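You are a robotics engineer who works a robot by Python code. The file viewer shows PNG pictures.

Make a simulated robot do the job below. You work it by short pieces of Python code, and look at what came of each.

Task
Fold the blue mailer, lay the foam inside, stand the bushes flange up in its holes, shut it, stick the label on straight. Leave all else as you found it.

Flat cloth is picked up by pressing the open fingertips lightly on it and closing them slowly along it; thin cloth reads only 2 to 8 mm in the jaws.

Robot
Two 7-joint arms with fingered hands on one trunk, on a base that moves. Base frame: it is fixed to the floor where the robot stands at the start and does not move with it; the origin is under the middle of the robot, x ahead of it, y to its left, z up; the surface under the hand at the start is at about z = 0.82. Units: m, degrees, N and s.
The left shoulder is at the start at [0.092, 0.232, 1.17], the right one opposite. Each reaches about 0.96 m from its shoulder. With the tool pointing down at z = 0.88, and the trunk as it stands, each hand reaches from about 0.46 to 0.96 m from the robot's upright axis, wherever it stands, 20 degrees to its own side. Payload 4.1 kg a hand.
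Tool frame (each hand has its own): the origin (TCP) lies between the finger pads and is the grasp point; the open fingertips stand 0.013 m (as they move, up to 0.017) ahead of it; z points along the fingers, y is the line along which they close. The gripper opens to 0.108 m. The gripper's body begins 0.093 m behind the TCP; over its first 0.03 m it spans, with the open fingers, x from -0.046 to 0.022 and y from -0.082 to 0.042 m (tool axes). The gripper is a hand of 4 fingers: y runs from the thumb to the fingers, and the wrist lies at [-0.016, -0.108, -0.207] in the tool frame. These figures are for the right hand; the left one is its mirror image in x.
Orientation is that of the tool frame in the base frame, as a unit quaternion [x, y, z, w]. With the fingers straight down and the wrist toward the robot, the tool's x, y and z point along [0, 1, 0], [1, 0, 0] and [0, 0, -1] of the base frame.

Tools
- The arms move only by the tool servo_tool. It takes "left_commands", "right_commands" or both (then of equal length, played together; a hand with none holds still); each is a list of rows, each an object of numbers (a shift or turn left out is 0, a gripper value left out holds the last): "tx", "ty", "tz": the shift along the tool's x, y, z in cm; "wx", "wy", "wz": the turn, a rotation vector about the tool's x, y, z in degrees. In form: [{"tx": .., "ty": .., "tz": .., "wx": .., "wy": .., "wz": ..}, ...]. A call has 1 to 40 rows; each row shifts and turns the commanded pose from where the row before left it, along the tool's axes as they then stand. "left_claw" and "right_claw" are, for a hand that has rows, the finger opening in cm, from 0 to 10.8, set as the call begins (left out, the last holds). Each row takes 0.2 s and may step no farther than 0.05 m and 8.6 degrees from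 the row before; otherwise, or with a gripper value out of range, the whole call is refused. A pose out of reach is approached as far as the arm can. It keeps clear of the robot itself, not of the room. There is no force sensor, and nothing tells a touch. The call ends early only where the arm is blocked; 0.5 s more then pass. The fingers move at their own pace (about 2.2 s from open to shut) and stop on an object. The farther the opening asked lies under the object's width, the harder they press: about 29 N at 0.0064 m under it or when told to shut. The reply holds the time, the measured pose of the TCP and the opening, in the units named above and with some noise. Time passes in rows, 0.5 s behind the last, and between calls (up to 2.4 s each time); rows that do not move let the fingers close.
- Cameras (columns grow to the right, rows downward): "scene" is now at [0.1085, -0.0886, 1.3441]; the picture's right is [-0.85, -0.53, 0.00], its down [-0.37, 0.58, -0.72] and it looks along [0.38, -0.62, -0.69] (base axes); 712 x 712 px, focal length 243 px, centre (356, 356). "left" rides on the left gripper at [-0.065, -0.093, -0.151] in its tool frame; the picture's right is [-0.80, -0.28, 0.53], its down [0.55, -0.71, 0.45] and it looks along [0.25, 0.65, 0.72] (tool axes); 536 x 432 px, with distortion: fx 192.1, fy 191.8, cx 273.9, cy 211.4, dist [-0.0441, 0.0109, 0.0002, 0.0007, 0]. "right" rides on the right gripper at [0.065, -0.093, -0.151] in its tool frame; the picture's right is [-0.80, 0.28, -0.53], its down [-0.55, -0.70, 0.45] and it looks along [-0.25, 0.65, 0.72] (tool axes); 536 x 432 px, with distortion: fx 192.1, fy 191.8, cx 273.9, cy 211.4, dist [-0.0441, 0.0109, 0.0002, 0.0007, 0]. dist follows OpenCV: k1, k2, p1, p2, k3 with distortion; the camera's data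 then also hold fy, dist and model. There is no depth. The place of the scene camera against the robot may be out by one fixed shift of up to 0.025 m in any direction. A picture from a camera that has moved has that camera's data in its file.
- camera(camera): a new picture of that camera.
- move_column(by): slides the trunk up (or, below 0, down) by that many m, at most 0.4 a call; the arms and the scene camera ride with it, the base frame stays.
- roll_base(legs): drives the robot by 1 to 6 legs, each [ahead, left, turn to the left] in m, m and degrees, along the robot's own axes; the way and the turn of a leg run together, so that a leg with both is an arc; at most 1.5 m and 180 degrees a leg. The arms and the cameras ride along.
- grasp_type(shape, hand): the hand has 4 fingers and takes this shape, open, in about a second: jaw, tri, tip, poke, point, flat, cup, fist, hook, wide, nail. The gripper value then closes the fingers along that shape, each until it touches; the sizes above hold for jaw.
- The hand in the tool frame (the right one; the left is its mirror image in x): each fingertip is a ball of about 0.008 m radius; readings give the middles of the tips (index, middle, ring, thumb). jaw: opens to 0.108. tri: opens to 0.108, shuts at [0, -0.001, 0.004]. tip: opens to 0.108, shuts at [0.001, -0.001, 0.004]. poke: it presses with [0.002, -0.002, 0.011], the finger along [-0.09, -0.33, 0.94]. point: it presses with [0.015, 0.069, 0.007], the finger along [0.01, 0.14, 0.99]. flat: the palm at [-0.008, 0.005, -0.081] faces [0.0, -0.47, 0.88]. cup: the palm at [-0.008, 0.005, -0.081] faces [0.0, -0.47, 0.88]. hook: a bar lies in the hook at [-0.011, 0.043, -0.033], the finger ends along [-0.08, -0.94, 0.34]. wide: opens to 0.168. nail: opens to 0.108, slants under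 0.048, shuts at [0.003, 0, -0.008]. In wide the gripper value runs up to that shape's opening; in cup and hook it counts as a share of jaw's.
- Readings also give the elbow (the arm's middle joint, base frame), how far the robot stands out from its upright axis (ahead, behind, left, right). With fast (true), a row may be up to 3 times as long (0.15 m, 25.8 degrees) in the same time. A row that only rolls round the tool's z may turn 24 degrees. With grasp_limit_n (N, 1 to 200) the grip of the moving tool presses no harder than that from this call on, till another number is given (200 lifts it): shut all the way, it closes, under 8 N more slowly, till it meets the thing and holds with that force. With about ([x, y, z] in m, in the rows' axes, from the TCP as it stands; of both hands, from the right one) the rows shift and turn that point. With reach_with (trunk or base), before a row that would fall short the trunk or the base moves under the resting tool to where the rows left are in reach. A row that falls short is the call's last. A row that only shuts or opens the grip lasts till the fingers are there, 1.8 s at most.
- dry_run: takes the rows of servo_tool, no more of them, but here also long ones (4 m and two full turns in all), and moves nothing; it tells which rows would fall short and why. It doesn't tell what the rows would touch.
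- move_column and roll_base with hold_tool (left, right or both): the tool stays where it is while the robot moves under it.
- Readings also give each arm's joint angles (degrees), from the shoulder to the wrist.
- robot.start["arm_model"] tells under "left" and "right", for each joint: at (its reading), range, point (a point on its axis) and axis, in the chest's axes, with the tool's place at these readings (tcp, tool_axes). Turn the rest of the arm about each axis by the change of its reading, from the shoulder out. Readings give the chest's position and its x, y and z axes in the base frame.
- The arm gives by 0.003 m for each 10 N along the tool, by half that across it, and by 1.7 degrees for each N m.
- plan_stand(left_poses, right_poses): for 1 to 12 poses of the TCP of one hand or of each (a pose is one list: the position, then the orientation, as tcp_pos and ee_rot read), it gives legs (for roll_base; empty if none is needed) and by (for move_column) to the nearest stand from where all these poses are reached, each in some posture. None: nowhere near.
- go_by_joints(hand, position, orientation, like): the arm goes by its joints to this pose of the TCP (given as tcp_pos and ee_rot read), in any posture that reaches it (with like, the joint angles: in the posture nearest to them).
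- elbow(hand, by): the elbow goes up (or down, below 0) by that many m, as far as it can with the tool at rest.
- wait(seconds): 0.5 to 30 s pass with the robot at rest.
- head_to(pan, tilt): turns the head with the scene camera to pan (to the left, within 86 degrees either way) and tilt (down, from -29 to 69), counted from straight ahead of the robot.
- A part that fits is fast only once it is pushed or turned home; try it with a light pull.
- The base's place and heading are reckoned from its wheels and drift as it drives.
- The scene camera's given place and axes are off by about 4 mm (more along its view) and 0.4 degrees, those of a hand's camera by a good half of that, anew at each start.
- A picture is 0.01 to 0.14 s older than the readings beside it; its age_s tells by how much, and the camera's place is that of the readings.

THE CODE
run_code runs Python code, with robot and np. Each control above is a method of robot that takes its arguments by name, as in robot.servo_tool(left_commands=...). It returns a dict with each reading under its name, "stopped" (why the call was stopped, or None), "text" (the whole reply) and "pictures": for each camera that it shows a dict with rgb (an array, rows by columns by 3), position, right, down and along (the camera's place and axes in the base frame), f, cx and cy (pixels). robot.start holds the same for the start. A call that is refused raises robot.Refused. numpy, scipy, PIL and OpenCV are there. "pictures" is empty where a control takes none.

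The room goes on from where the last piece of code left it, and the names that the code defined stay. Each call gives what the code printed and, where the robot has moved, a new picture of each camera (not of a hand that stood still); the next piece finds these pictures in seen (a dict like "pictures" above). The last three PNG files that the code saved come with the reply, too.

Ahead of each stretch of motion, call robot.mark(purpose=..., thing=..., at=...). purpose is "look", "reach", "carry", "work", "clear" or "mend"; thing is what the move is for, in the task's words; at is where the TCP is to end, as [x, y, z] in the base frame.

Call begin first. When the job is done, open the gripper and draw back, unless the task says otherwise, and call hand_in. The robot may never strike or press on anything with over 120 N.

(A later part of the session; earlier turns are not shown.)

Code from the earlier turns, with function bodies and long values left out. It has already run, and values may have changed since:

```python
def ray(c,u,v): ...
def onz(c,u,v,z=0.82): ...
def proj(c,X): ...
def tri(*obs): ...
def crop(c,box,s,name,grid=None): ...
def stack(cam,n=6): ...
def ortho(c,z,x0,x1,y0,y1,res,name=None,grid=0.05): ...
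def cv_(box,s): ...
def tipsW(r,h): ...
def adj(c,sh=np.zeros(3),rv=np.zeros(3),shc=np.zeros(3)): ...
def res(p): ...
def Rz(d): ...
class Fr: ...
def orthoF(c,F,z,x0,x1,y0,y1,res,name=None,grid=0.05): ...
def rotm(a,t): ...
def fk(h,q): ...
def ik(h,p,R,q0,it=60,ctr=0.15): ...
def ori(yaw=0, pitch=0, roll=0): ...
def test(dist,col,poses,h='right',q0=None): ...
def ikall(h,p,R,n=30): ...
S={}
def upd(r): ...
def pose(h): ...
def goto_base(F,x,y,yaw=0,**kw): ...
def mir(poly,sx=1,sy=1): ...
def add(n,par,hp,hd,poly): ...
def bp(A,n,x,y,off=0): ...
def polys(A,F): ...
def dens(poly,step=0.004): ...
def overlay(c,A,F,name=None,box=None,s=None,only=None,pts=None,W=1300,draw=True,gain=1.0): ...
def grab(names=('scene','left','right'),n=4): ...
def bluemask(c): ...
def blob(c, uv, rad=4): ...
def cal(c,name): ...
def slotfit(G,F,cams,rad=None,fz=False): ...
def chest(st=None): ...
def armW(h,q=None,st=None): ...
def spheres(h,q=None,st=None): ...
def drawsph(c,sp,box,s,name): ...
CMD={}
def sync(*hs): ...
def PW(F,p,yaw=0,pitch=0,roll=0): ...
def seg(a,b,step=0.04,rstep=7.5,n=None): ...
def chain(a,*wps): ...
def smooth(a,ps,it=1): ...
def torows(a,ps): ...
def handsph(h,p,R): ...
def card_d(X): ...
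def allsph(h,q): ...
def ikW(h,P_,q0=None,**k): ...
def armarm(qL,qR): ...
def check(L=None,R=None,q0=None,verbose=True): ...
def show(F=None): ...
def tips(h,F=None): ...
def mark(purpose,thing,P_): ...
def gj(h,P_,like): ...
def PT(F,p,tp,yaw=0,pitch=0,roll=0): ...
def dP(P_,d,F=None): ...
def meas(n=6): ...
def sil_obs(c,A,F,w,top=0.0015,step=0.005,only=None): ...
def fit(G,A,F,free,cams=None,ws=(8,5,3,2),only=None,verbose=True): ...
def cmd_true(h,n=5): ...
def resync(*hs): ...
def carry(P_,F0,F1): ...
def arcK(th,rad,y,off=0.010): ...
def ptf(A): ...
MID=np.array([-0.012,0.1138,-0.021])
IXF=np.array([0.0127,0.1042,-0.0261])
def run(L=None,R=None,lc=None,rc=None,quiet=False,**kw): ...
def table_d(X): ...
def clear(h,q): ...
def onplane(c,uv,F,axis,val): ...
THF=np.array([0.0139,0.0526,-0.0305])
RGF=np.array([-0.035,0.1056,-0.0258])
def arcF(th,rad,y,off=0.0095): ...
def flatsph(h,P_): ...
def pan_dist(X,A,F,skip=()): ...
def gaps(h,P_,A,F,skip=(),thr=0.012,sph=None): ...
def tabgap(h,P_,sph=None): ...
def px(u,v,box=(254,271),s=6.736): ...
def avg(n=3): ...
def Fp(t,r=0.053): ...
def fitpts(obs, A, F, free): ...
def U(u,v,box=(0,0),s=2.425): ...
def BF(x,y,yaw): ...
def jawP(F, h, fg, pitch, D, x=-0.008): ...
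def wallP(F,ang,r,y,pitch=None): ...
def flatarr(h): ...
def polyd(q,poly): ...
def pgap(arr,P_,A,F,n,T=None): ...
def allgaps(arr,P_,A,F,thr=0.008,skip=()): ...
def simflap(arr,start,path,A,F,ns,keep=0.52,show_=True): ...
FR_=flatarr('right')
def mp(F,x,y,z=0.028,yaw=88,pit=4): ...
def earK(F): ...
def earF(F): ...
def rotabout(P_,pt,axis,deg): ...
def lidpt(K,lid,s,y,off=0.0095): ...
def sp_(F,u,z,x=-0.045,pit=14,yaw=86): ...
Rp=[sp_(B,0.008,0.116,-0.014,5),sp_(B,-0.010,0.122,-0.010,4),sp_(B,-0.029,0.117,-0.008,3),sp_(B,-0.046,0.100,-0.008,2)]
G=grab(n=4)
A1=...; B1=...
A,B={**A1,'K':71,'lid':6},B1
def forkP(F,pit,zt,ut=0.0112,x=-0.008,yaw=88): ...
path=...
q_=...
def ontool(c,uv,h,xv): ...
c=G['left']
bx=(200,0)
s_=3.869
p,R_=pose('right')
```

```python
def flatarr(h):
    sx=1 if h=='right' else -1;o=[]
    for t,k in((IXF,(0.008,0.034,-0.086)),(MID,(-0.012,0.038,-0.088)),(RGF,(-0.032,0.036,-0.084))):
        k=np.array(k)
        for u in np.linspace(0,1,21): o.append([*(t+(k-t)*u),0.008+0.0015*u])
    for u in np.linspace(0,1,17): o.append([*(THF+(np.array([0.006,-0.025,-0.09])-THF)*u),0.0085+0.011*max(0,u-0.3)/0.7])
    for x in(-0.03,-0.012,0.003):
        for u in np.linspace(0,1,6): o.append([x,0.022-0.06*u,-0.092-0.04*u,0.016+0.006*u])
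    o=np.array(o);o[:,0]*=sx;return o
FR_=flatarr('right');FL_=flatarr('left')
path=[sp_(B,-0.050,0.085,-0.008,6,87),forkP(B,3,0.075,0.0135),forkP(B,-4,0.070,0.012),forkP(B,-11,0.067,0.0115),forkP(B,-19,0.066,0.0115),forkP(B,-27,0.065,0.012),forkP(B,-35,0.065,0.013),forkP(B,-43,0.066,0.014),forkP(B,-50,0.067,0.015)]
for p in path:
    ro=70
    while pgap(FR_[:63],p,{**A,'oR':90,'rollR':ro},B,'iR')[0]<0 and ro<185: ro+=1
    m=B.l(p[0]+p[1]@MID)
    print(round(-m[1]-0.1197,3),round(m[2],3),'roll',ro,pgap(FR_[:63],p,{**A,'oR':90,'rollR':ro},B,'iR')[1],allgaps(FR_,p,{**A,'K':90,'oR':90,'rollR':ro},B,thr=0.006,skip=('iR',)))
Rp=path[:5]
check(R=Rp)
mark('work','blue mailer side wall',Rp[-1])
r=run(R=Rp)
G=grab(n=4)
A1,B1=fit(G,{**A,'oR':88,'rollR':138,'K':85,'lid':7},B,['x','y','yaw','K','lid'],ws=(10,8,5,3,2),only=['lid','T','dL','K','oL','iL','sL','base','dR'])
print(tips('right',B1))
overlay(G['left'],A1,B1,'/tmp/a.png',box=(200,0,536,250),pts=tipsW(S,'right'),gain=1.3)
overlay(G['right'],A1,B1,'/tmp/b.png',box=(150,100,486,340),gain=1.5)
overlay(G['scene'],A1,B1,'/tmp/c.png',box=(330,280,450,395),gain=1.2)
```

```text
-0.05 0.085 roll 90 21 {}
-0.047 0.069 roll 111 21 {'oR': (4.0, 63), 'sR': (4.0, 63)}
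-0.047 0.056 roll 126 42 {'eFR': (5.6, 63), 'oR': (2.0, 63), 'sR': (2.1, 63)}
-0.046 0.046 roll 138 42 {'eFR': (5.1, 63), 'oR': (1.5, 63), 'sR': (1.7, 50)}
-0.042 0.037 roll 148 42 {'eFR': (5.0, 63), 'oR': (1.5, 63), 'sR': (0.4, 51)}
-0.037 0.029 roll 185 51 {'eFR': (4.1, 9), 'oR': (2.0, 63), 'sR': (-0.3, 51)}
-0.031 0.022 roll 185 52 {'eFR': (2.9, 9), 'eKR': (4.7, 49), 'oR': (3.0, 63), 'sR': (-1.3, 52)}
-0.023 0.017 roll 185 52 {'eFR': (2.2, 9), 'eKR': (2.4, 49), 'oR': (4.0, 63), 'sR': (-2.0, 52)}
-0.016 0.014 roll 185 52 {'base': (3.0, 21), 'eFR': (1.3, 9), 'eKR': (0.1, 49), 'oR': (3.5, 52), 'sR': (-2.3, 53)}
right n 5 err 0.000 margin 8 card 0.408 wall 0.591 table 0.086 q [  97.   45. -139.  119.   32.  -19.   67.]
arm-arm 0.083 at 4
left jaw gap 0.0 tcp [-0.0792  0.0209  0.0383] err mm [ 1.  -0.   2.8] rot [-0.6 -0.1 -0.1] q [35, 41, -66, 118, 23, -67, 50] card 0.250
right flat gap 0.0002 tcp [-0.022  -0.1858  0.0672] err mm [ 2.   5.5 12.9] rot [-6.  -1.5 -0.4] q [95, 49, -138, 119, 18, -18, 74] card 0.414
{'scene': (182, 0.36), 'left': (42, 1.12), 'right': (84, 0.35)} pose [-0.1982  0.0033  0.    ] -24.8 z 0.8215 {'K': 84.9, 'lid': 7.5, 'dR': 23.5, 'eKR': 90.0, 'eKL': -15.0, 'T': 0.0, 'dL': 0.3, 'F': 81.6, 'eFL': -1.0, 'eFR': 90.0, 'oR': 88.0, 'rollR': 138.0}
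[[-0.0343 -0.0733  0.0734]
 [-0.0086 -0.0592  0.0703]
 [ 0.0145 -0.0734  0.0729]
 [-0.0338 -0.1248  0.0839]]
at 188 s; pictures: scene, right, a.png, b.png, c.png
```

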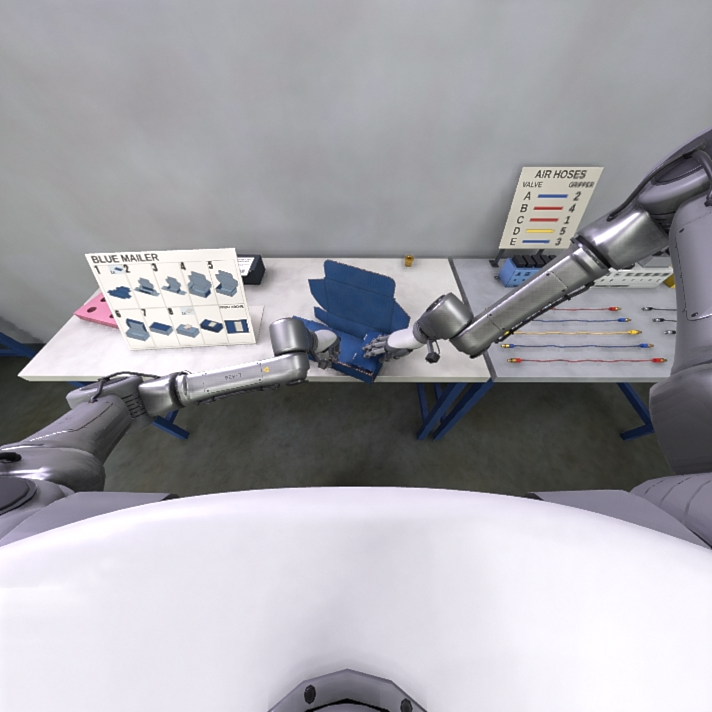

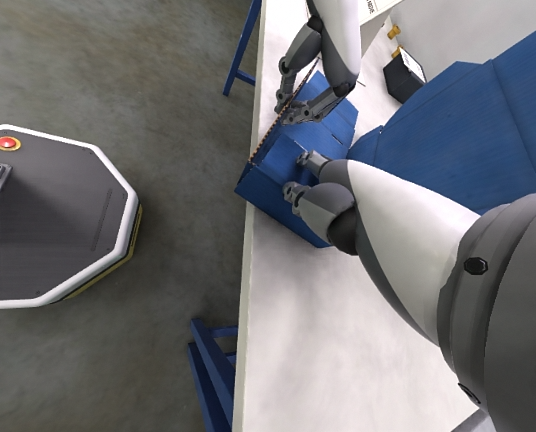

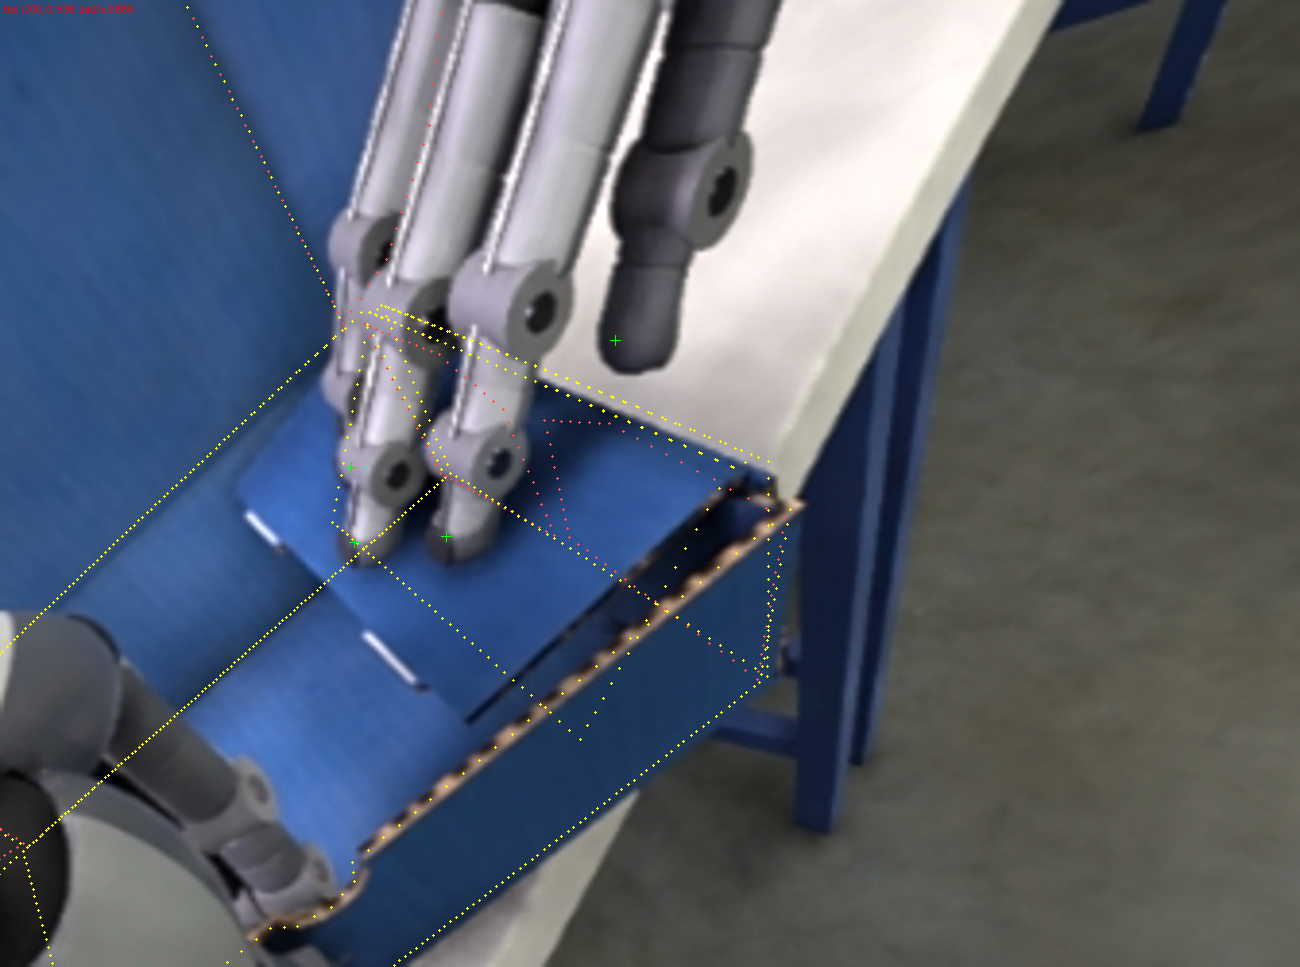

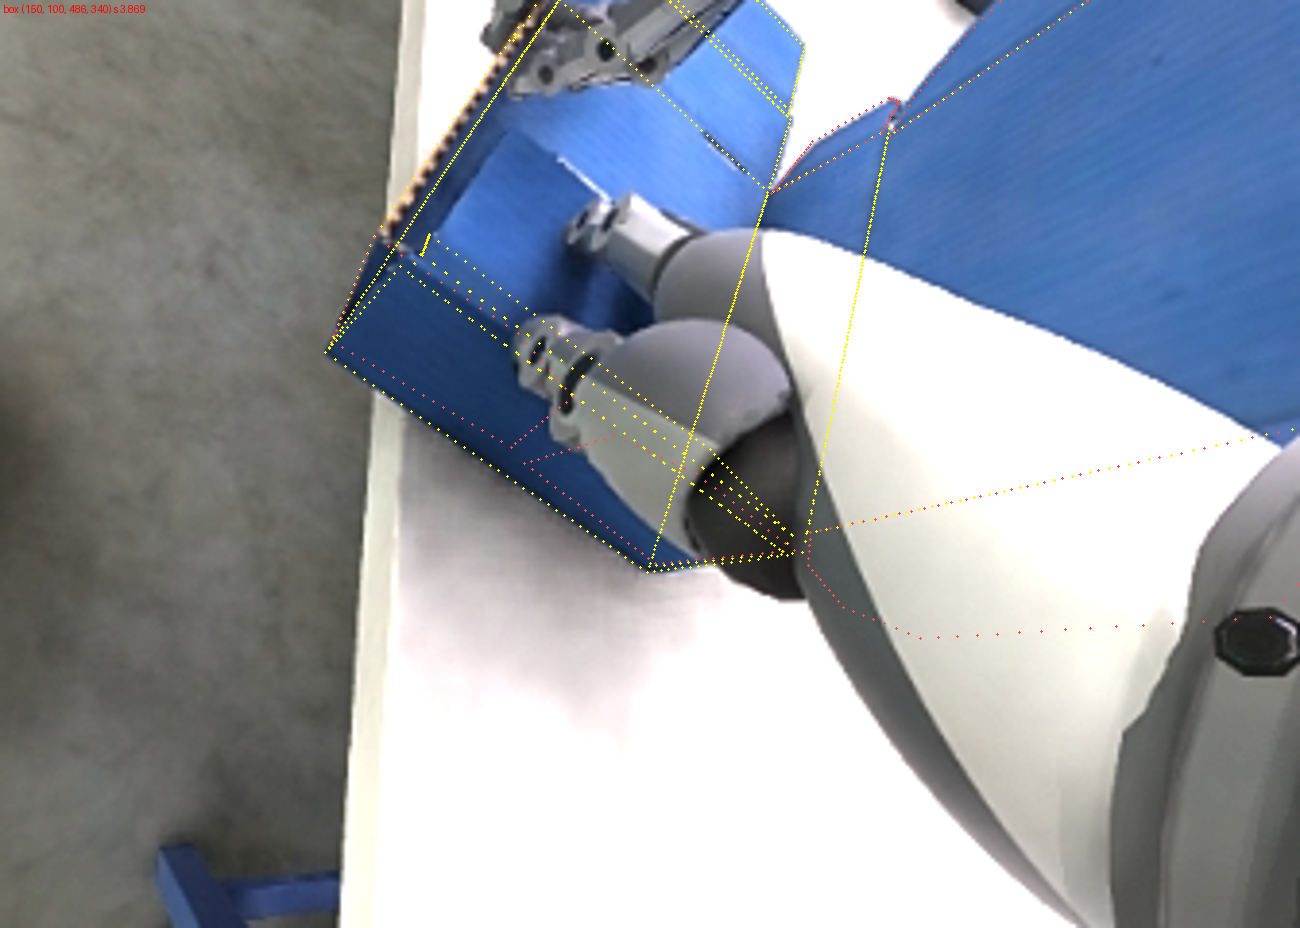

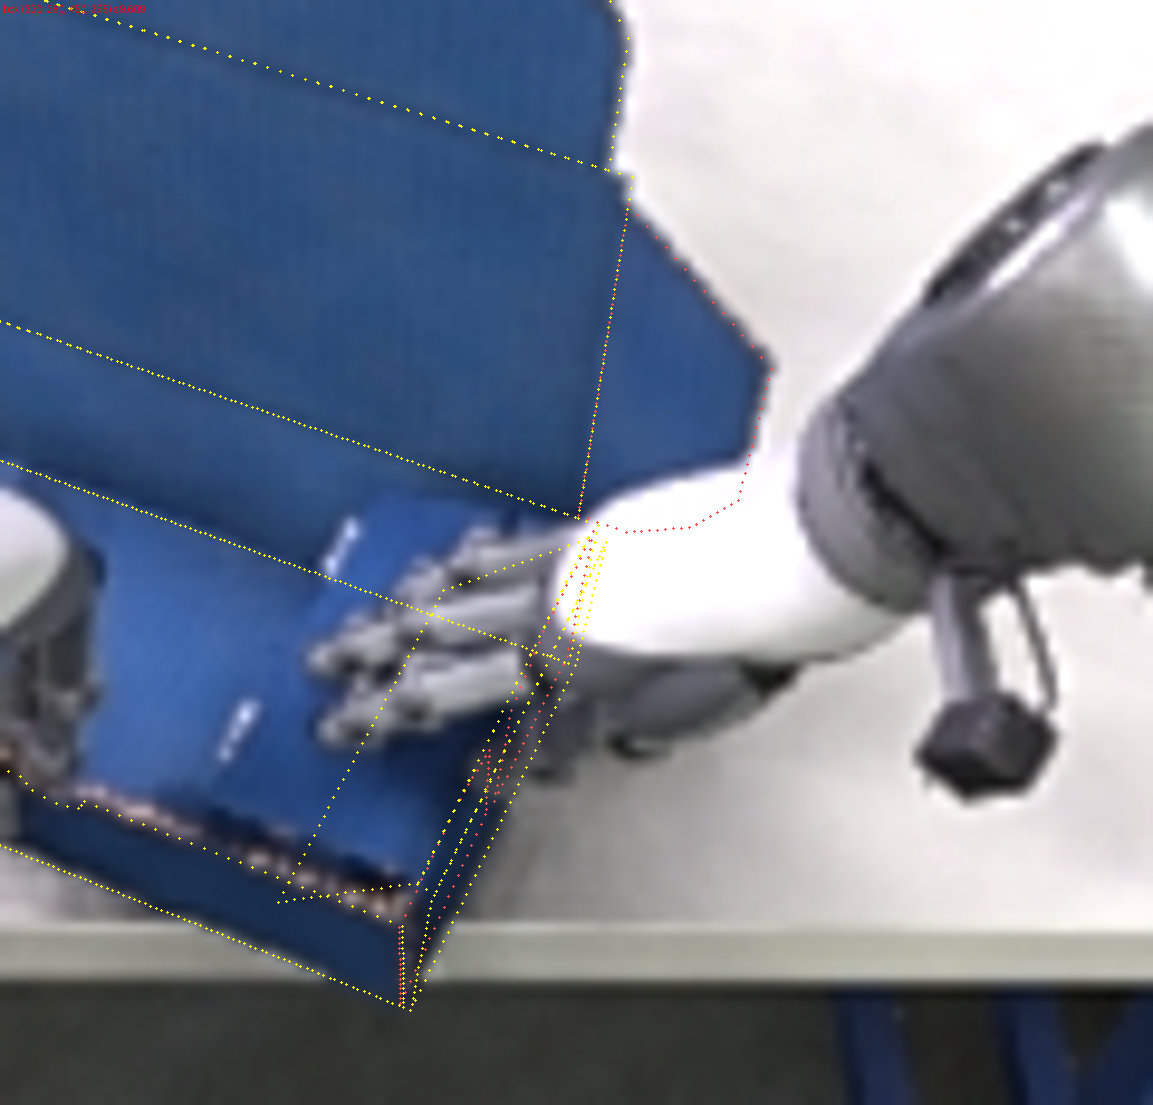

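```python
A,B=A1,B1
c=G['left'];bx=(200,0);s_=3.869
ob=[(c,'iR',-0.0702,-0.2626,-0.0015,*U(468,718,bx,s_)),(c,'iR',0.0702,-0.2626,-0.0015,*U(236,497,bx,s_)),(c,'iR',-0.0732,-0.1954,0,*U(740,484,bx,s_)),(c,'F',-0.1439,-0.1172,0,*U(803,506,bx,s_))]
c=G['right'];bx=(150,100)
ob+=[(c,'iR',-0.0702,-0.2626,-0.0015,*U(510,129,bx,s_))]
A_={k:v for k,v in A.items() if k!='rollR'};A_.update(sR=50,iR=50)
A_=fitpts(ob,A_,B,['oR','sR','iR','F'])
G=grab(n=10)
overlay(G['left'],A_,B,'/tmp/a.png',box=(300,90,430,210),gain=2.6,draw=False)
overlay(G['left'],A_,B,'/tmp/b.png',box=(230,50,430,210),gain=1.8,draw=True)
overlay(G['scene'],A_,B,'/tmp/c.png',box=(355,315,405,390),gain=1.8,draw=False)
```

```text
{'oR': 88.4, 'sR': 112.3, 'iR': -13.3, 'F': 80.1} [-0.3 -0.7  0.1 -2.6 -2.4  0.6 -1.3  2.1 -1.6  2.1]
at 188 s; pictures: a.png, b.png, c.png
```

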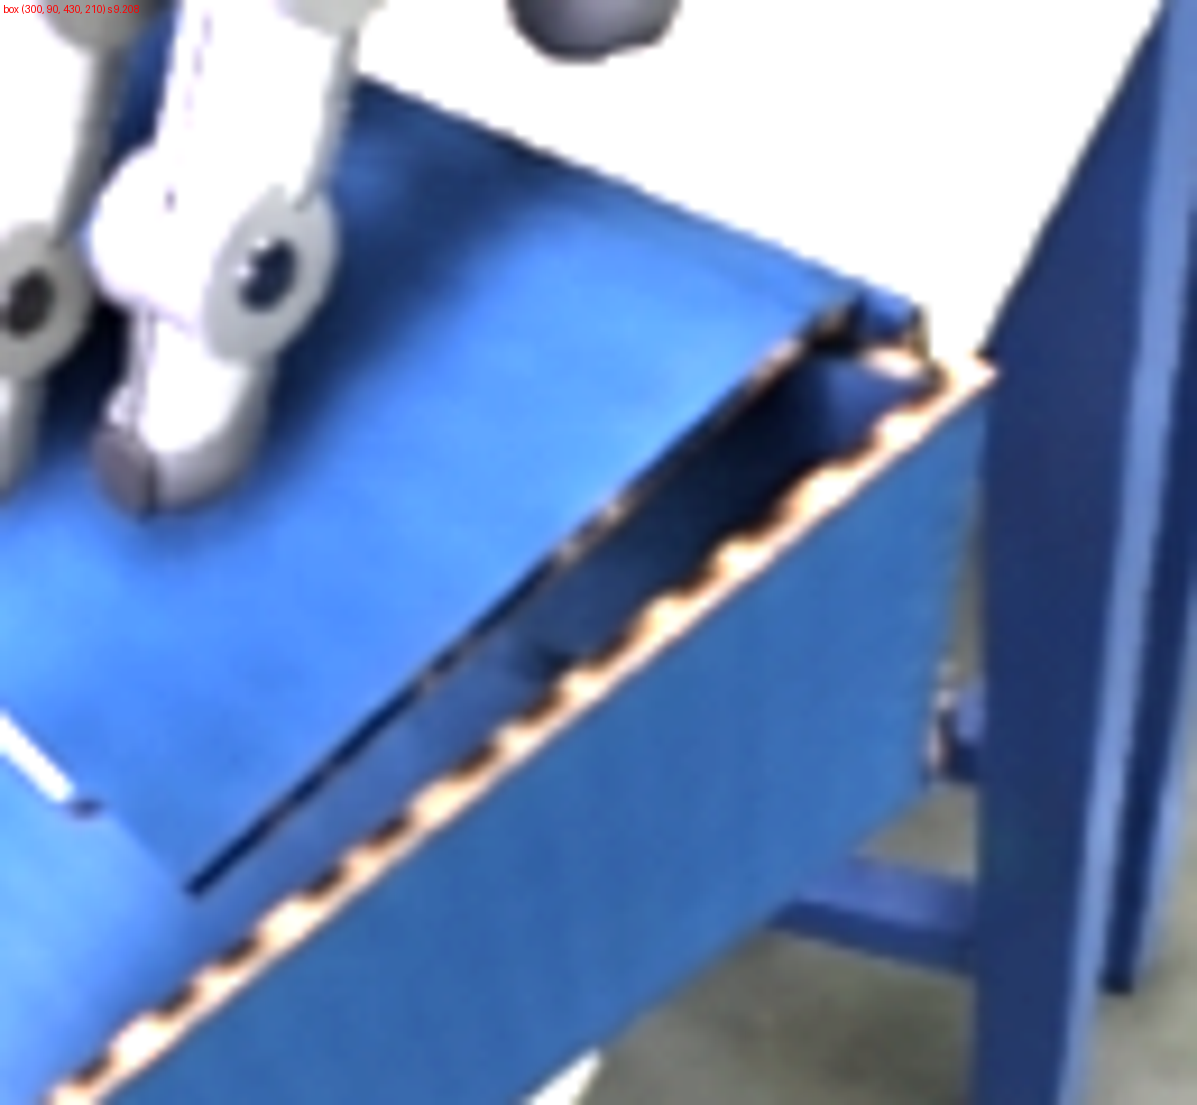

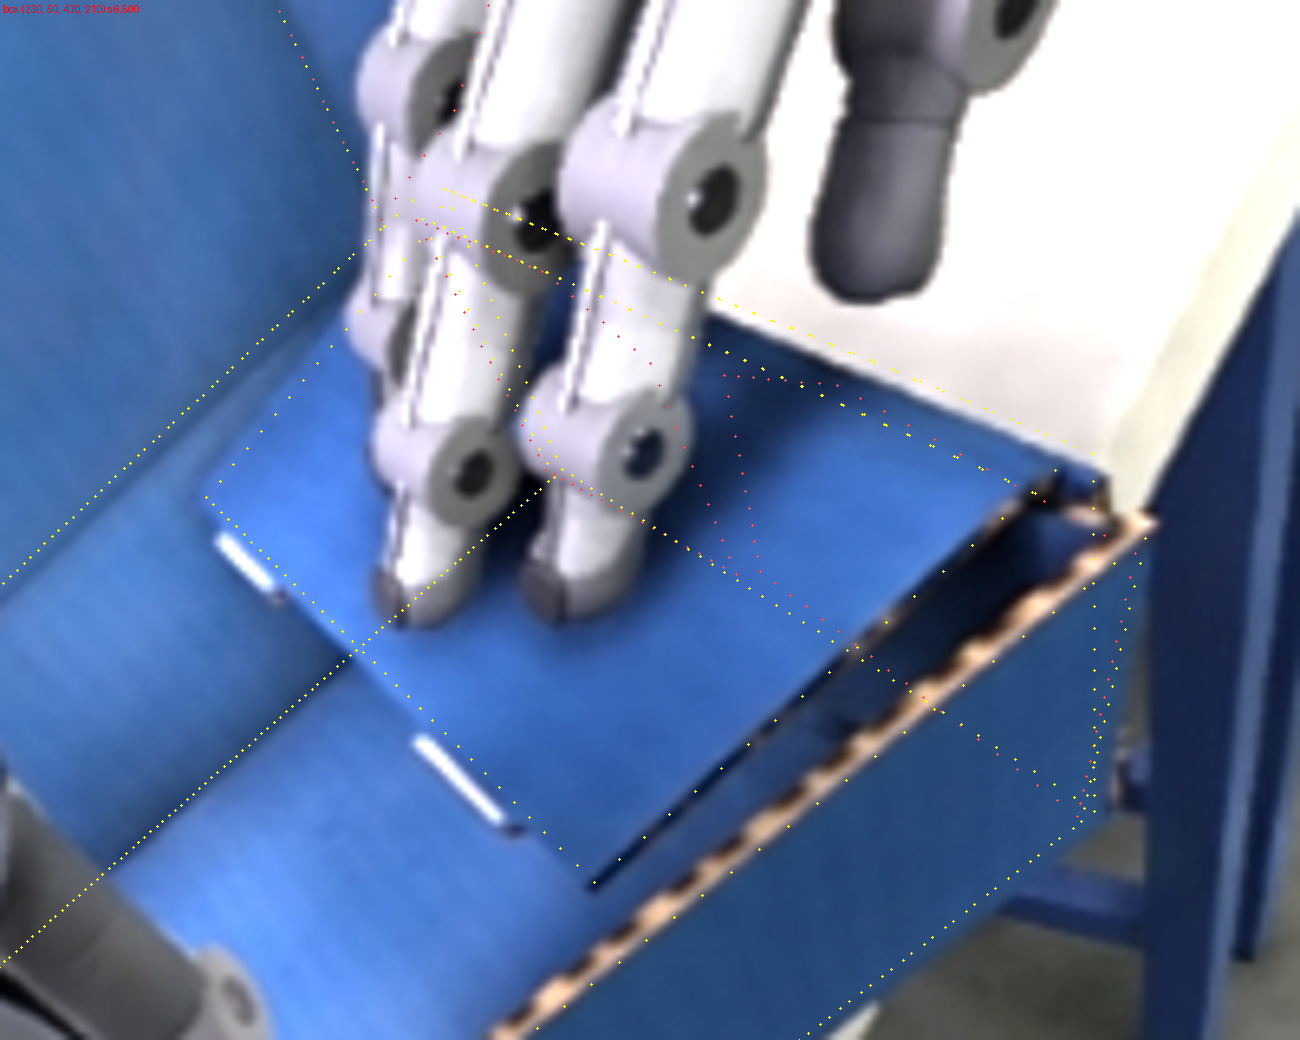

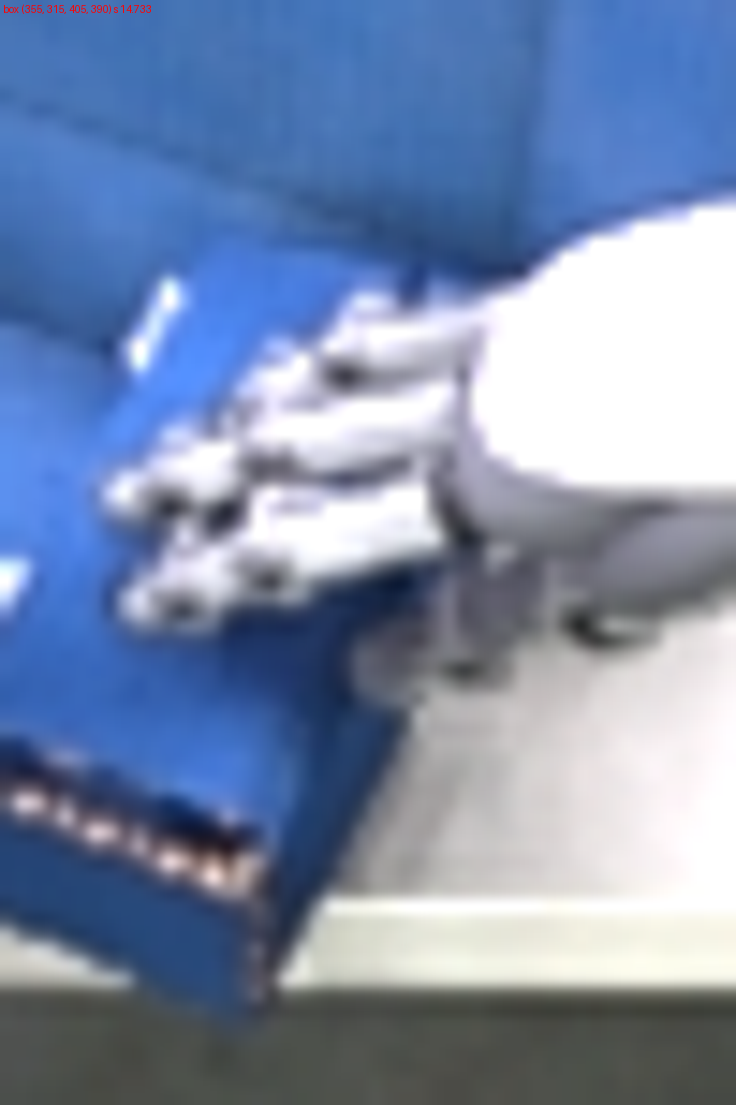

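```python
Rp=[forkP(B,-12,0.080,0.0105),forkP(B,-5,0.090,0.0105),sp_(B,-0.050,0.084,-0.008,0,88)]
mark('mend','blue mailer side wall',Rp[-1])
r=run(R=Rp)
G=grab(n=4)
A1,B1=fit(G,{**A,'rollR':88},B,['x','y','yaw','K','lid'],ws=(5,3,2),only=['lid','T','dL','K','oL','iL','sL','base','dR'])
print(tips('right',B1))
overlay(G['left'],A1,B1,'/tmp/a.png',box=(230,50,430,210),gain=1.8,draw=False)
Rp=[forkP(B,0,0.080,0.0125),forkP(B,-3,0.072,0.012)]
r=run(R=Rp)
G=grab(n=4)
A1,B1=fit(G,{**A,'rollR':110},B,['x','y','yaw','K','lid'],ws=(5,3,2),only=['lid','T','dL','K','oL','iL','sL','base','dR'])
print(tips('right',B1))
overlay(G['left'],A1,B1,'/tmp/b.png',box=(230,50,430,210),gain=1.8,draw=True)
```

```text
left jaw gap 0.0 tcp [-0.0794  0.0227  0.0383] err mm [1.1 1.  2.8] rot [-0.4 -0.2 -0.1] q [35, 41, -66, 119, 23, -67, 50] card 0.250
right flat gap 0.0002 tcp [-0.0238 -0.1814  0.0648] err mm [0.1 1.6 1.8] rot [-0.3 -0.7 -0.2] q [78, 60, -122, 120, 3, -17, 74] card 0.429
{'scene': (196, 0.24), 'left': (51, 0.85), 'right': (123, 0.59)} pose [-0.1985  0.0051  0.    ] -24.54 z 0.8215 {'K': 78.5, 'lid': 15.4, 'dR': 23.5, 'eKR': 90.0, 'eKL': -15.0, 'T': 0.0, 'dL': 0.3, 'F': 81.6, 'eFL': -1.0, 'eFR': 90.0, 'oR': 88.0, 'rollR': 88.0}
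[[-0.034  -0.079   0.0909]
 [-0.0068 -0.0795  0.0754]
 [ 0.0155 -0.0792  0.091 ]
 [-0.0354 -0.1282  0.0949]]
left jaw gap 0.0 tcp [-0.0787  0.0227  0.0384] err mm [1.8 1.  2.9] rot [-0.4 -0.2 -0.1] q [35, 41, -66, 119, 23, -67, 50] card 0.250
right flat gap 0.0002 tcp [-0.0236 -0.1847  0.045 ] err mm [0.4 1.6 0.7] rot [-1.  -0.5 -0.3] q [77, 58, -123, 118, 5, -17, 73] card 0.425
{'scene': (193, 0.45), 'left': (63, 0.67), 'right': (98, 0.45)} pose [-0.1992  0.003   0.    ] -24.78 z 0.8215 {'K': 85.1, 'lid': 7.1, 'dR': 23.5, 'eKR': 90.0, 'eKL': -15.0, 'T': 0.0, 'dL': 0.3, 'F': 81.6, 'eFL': -1.0, 'eFR': 90.0, 'oR': 88.0, 'rollR': 110.0}
[[-0.0336 -0.0793  0.067 ]
 [-0.007  -0.0682  0.0629]
 [ 0.0151 -0.0788  0.0672]
 [-0.0361 -0.1278  0.0739]]
at 190 s; pictures: scene, right, a.png, b.png
```

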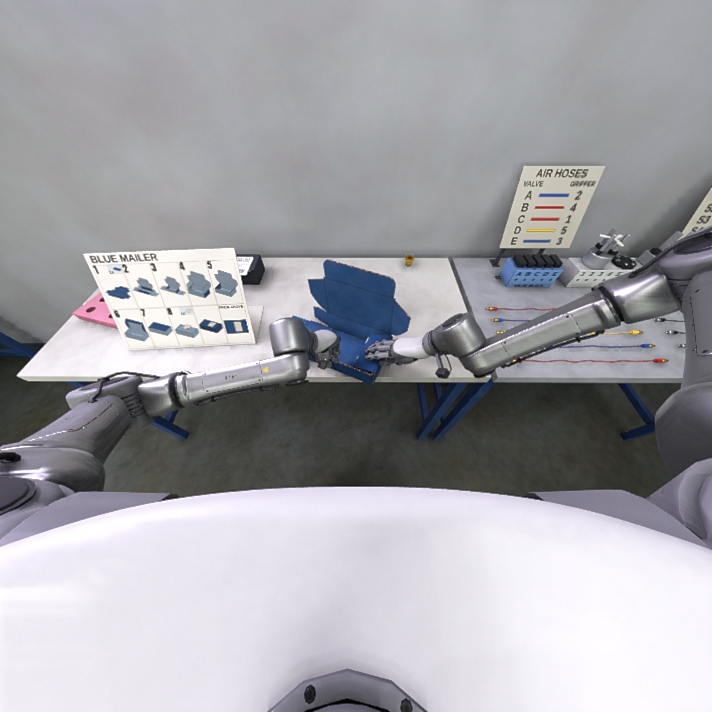

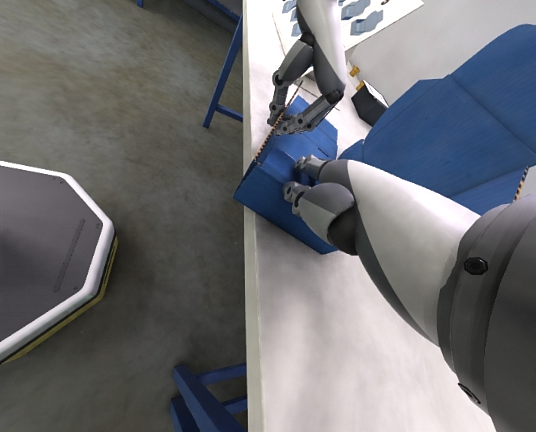

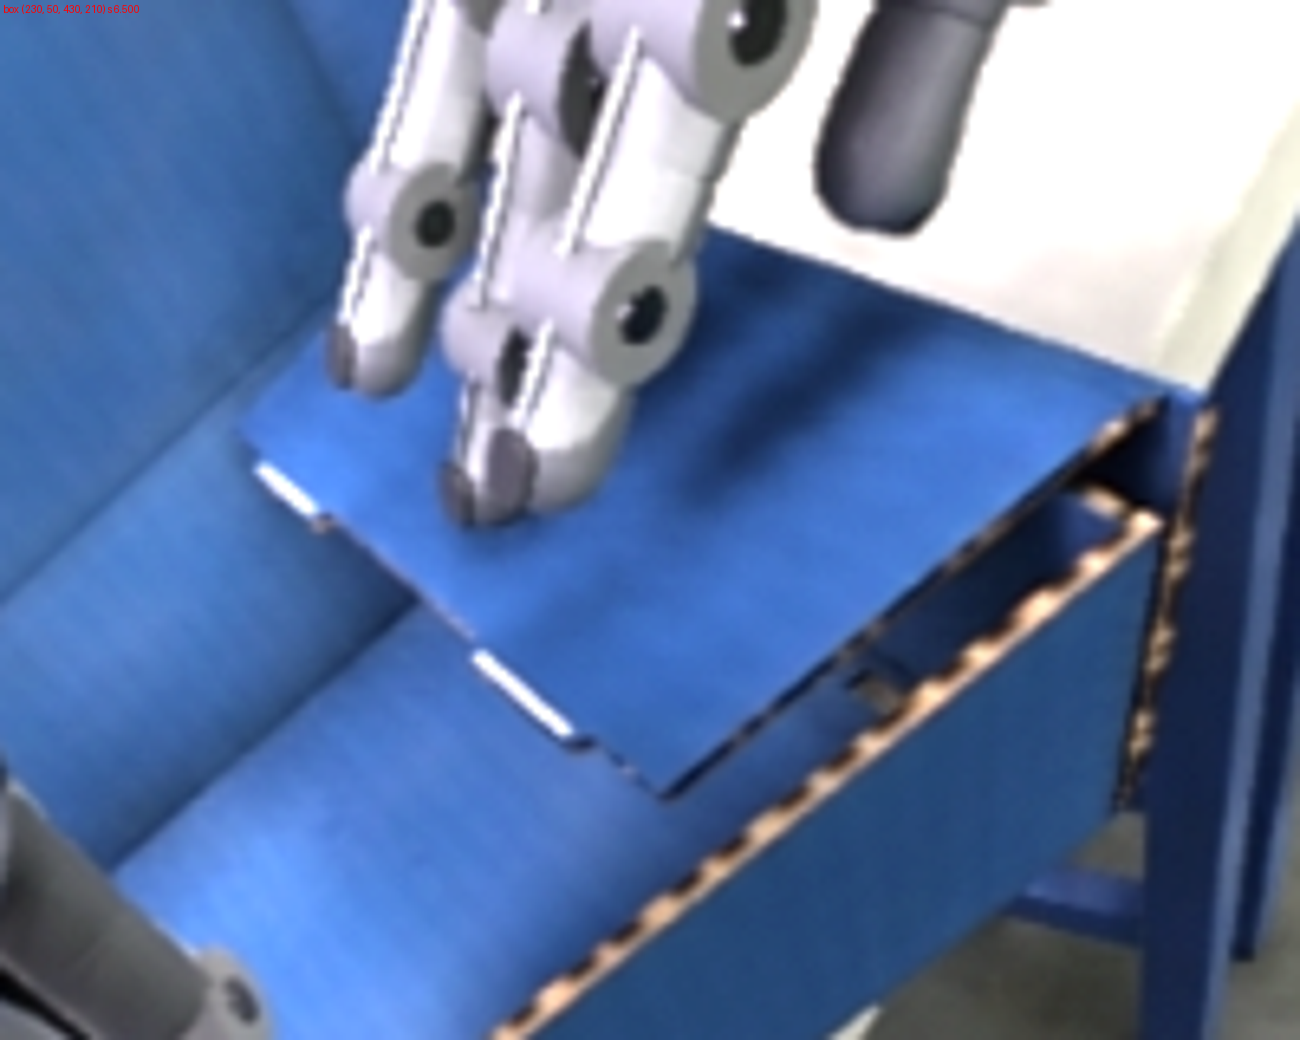

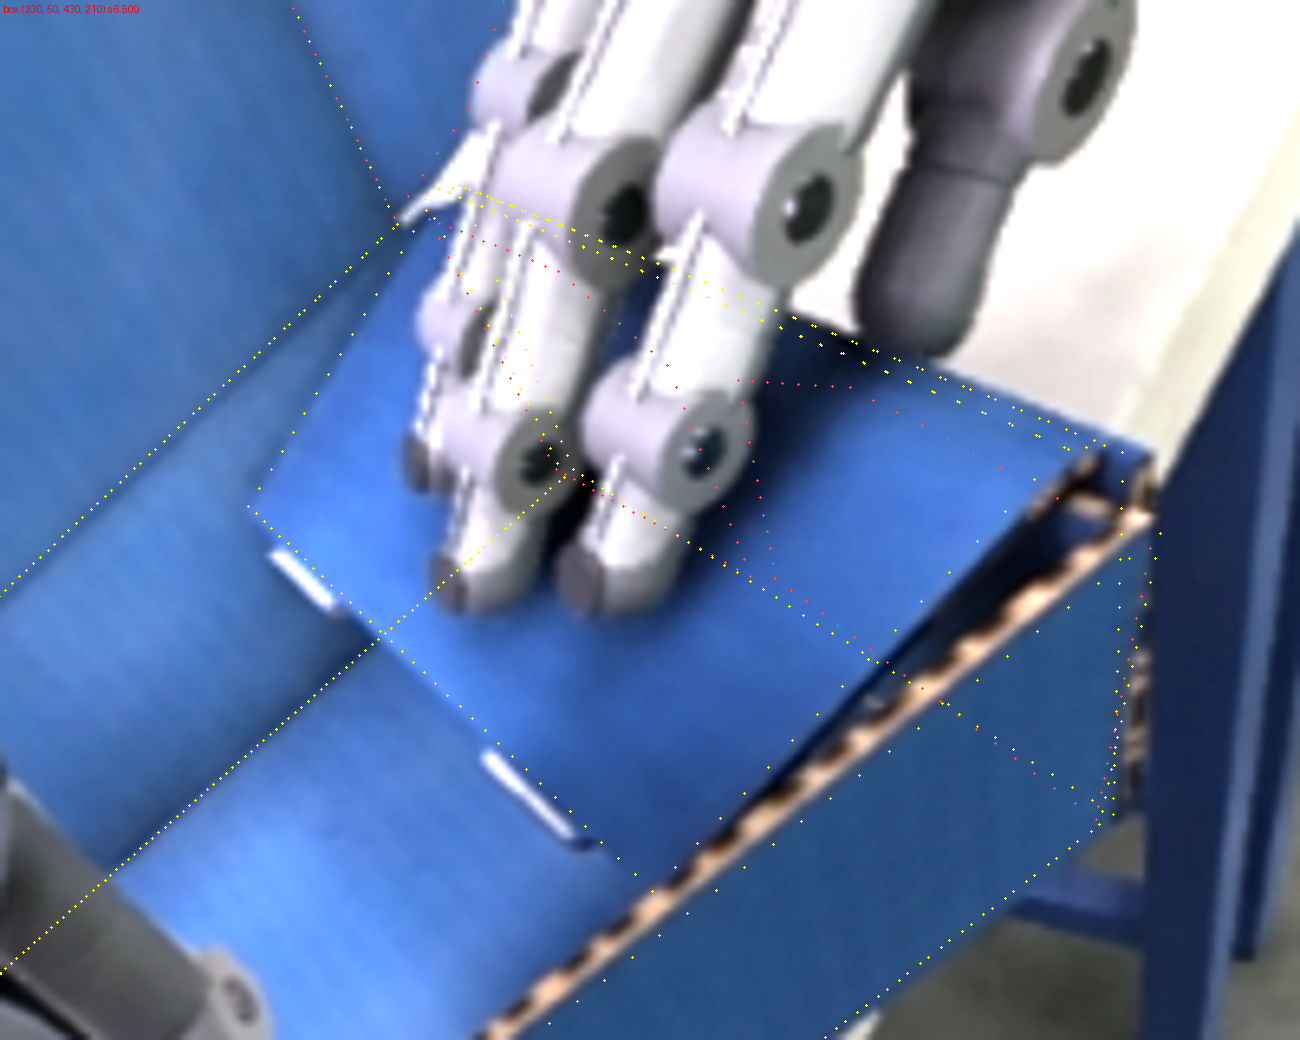

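```python
Rp=[forkP(B,-9,0.067,0.0112)]
mark('work','blue mailer side wall',Rp[-1])
r=run(R=Rp)
G=grab(n=4)
A1,B1=fit(G,{**A,'rollR':130},B,['x','y','yaw','K','lid'],ws=(5,3,2),only=['lid','T','dL','K','oL','iL','sL','base','dR'])
print(tips('right',B1))
overlay(G['left'],A1,B1,'/tmp/b.png',box=(230,50,430,210),gain=1.8,draw=True)
```

```text
left jaw gap 0.0 tcp [-0.0791  0.0225  0.0384] err mm [1.4 0.8 2.9] rot [-0.4 -0.2 -0.1] q [35, 41, -66, 119, 23, -67, 50] card 0.250
right flat gap 0.0002 tcp [-0.023  -0.1868  0.0451] err mm [ 1.   1.2 -0. ] rot [-0.5 -0.3 -0.2] q [86, 54, -131, 118, 13, -19, 74] card 0.417
{'scene': (195, 0.38), 'left': (64, 1.08), 'right': (85, 0.31)} pose [-0.1991  0.0039  0.    ] -25.0 z 0.8215 {'K': 85.5, 'lid': 6.6, 'dR': 23.5, 'eKR': 90.0, 'eKL': -15.0, 'T': 0.0, 'dL': 0.3, 'F': 81.6, 'eFL': -1.0, 'eFR': 90.0, 'oR': 88.0, 'rollR': 130.0}
[[-0.0322 -0.0803  0.0558]
 [-0.0071 -0.0716  0.0482]
 [ 0.0156 -0.0793  0.0562]
 [-0.0334 -0.13    0.0659]]
at 191 s; pictures: scene, right, b.png
```

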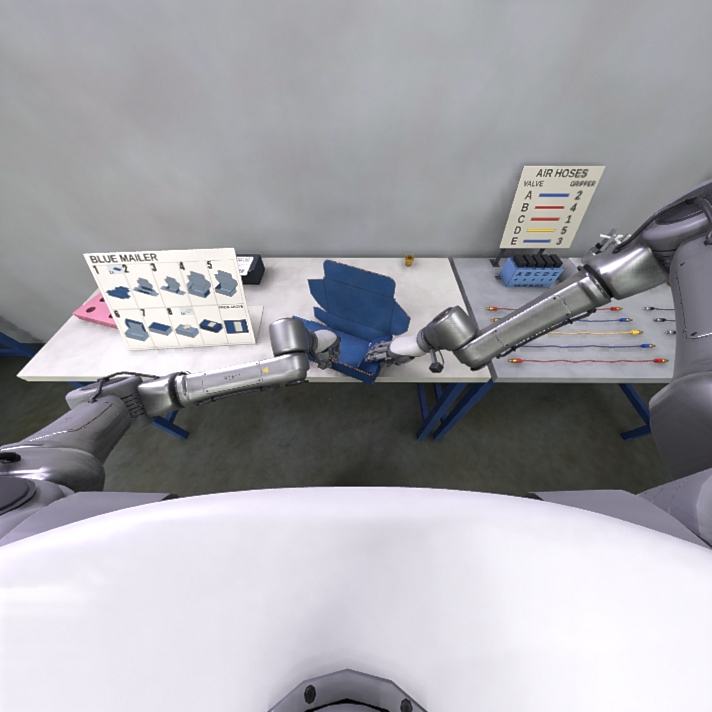

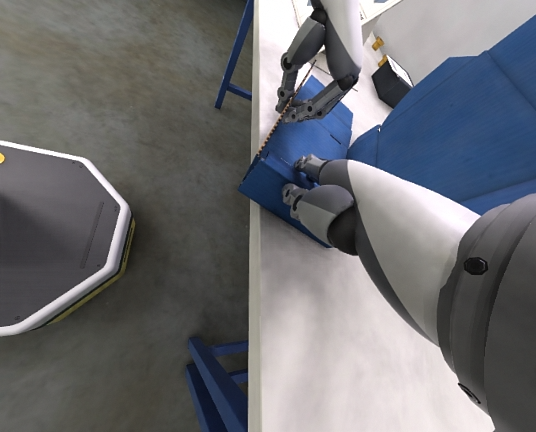

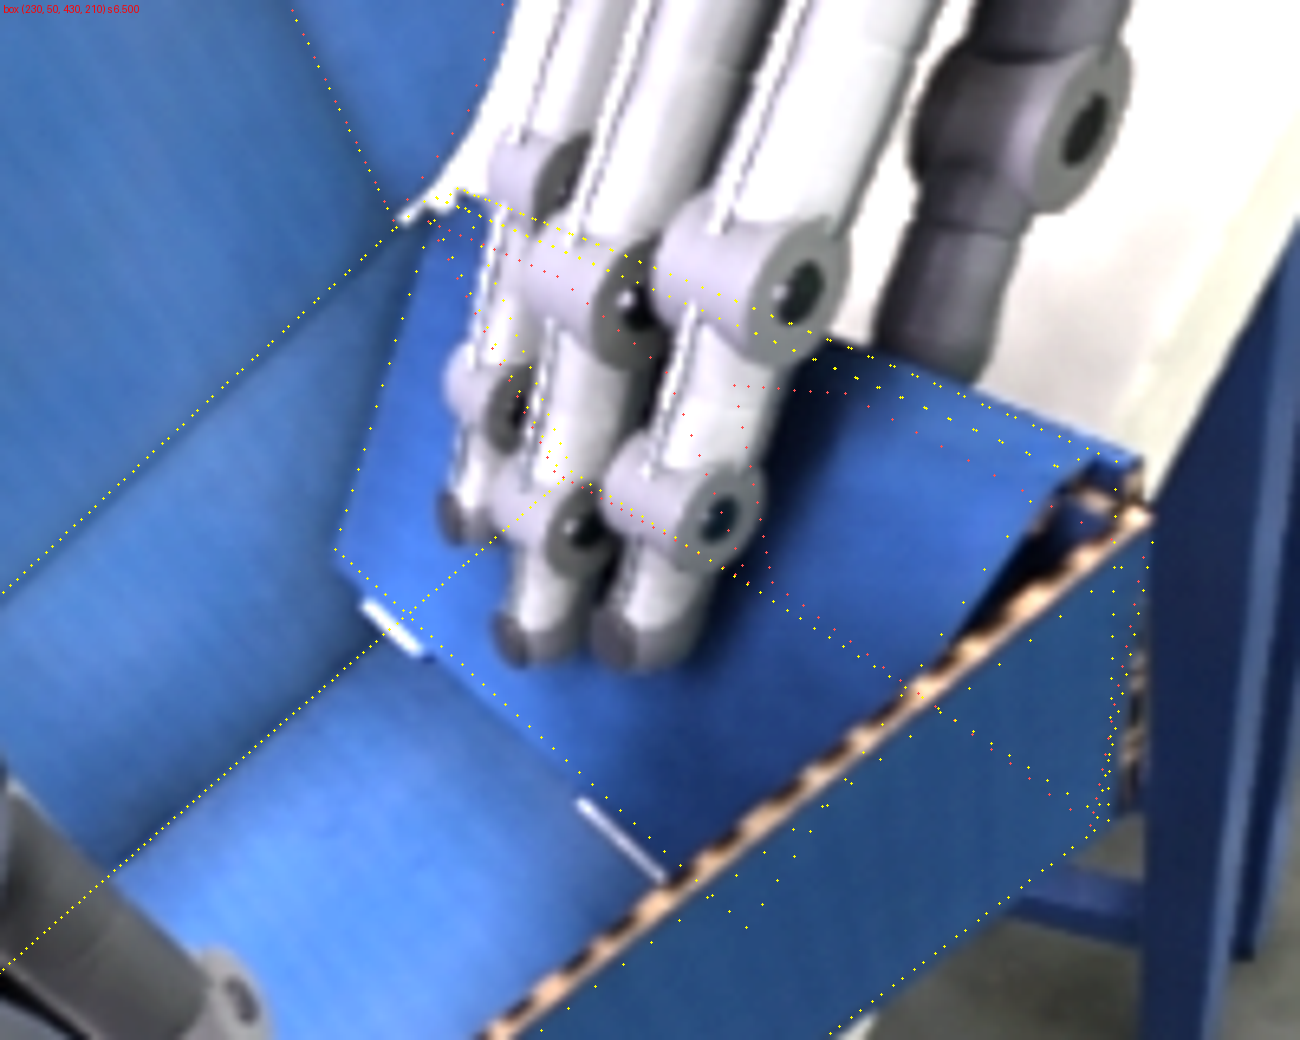

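```python
A,B=A1,B1
Rp=[forkP(B,-16,0.066,0.0112,-0.010),forkP(B,-23,0.065,0.0115,-0.011),forkP(B,-30,0.065,0.012,-0.012),forkP(B,-37,0.065,0.013,-0.012)]
for p in Rp: print(B.l(p[0]+p[1]@MID).round(3),allgaps(FR_,p,A,B,thr=0.012,skip=('iR','sR','oR','eFR','eKR')))
check(R=Rp)
mark('work','blue mailer side wall',Rp[-1])
r=run(R=Rp)
G=grab(n=4)
A1,B1=fit(G,{**A,'rollR':162},B,['x','y','yaw','K','lid'],ws=(5,3,2),only=['lid','T','dL','K','oL','iL','sL','base','dR'])
print(tips('right',B1))
overlay(G['left'],A1,B1,'/tmp/b.png',box=(230,50,430,210),gain=1.8,draw=True)
overlay(G['right'],A1,B1,'/tmp/c.png',box=(170,110,400,310),gain=1.6,draw=True)
```

```text
[-0.01  -0.076  0.04 ] {}
[-0.011 -0.08   0.032] {}
[-0.012 -0.084  0.026] {}
[-0.012 -0.09   0.021] {'base': (9.6, 21)}
right n 4 err 0.004 margin 1 card 0.389 wall 0.591 table 0.082 q [ 112.   26. -146.  118.   78.  -17.   46.]
arm-arm 0.064 at 3
left jaw gap 0.0 tcp [-0.0789  0.0224  0.0383] err mm [0.7 1.1 2.8] rot [-0.4 -0.1  0.2] q [35, 41, -66, 119, 23, -67, 50] card 0.251
right flat gap 0.1035 tcp [-0.0271 -0.1911  0.0726] err mm [0.5 2.4 0.3] rot [-0.5 -0.4  0.2] q [111, 26, -147, 118, 74, -17, 49] card 0.390
{'scene': (158, 0.26), 'left': (55, 0.41), 'right': (43, 0.5)} pose [-0.1998  0.0046  0.    ] -25.51 z 0.8215 {'K': 82.3, 'lid': 11.2, 'dR': 23.5, 'eKR': 90.0, 'eKL': -15.0, 'T': 0.0, 'dL': 0.3, 'F': 81.6, 'eFL': -1.0, 'eFR': 90.0, 'oR': 88.0, 'rollR': 162.0}
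[[-0.0353 -0.0923  0.0319]
 [-0.0102 -0.0881  0.022 ]
 [ 0.0125 -0.0914  0.0315]
 [-0.0363 -0.1314  0.0643]]
at 193 s; pictures: scene, right, b.png, c.png
```

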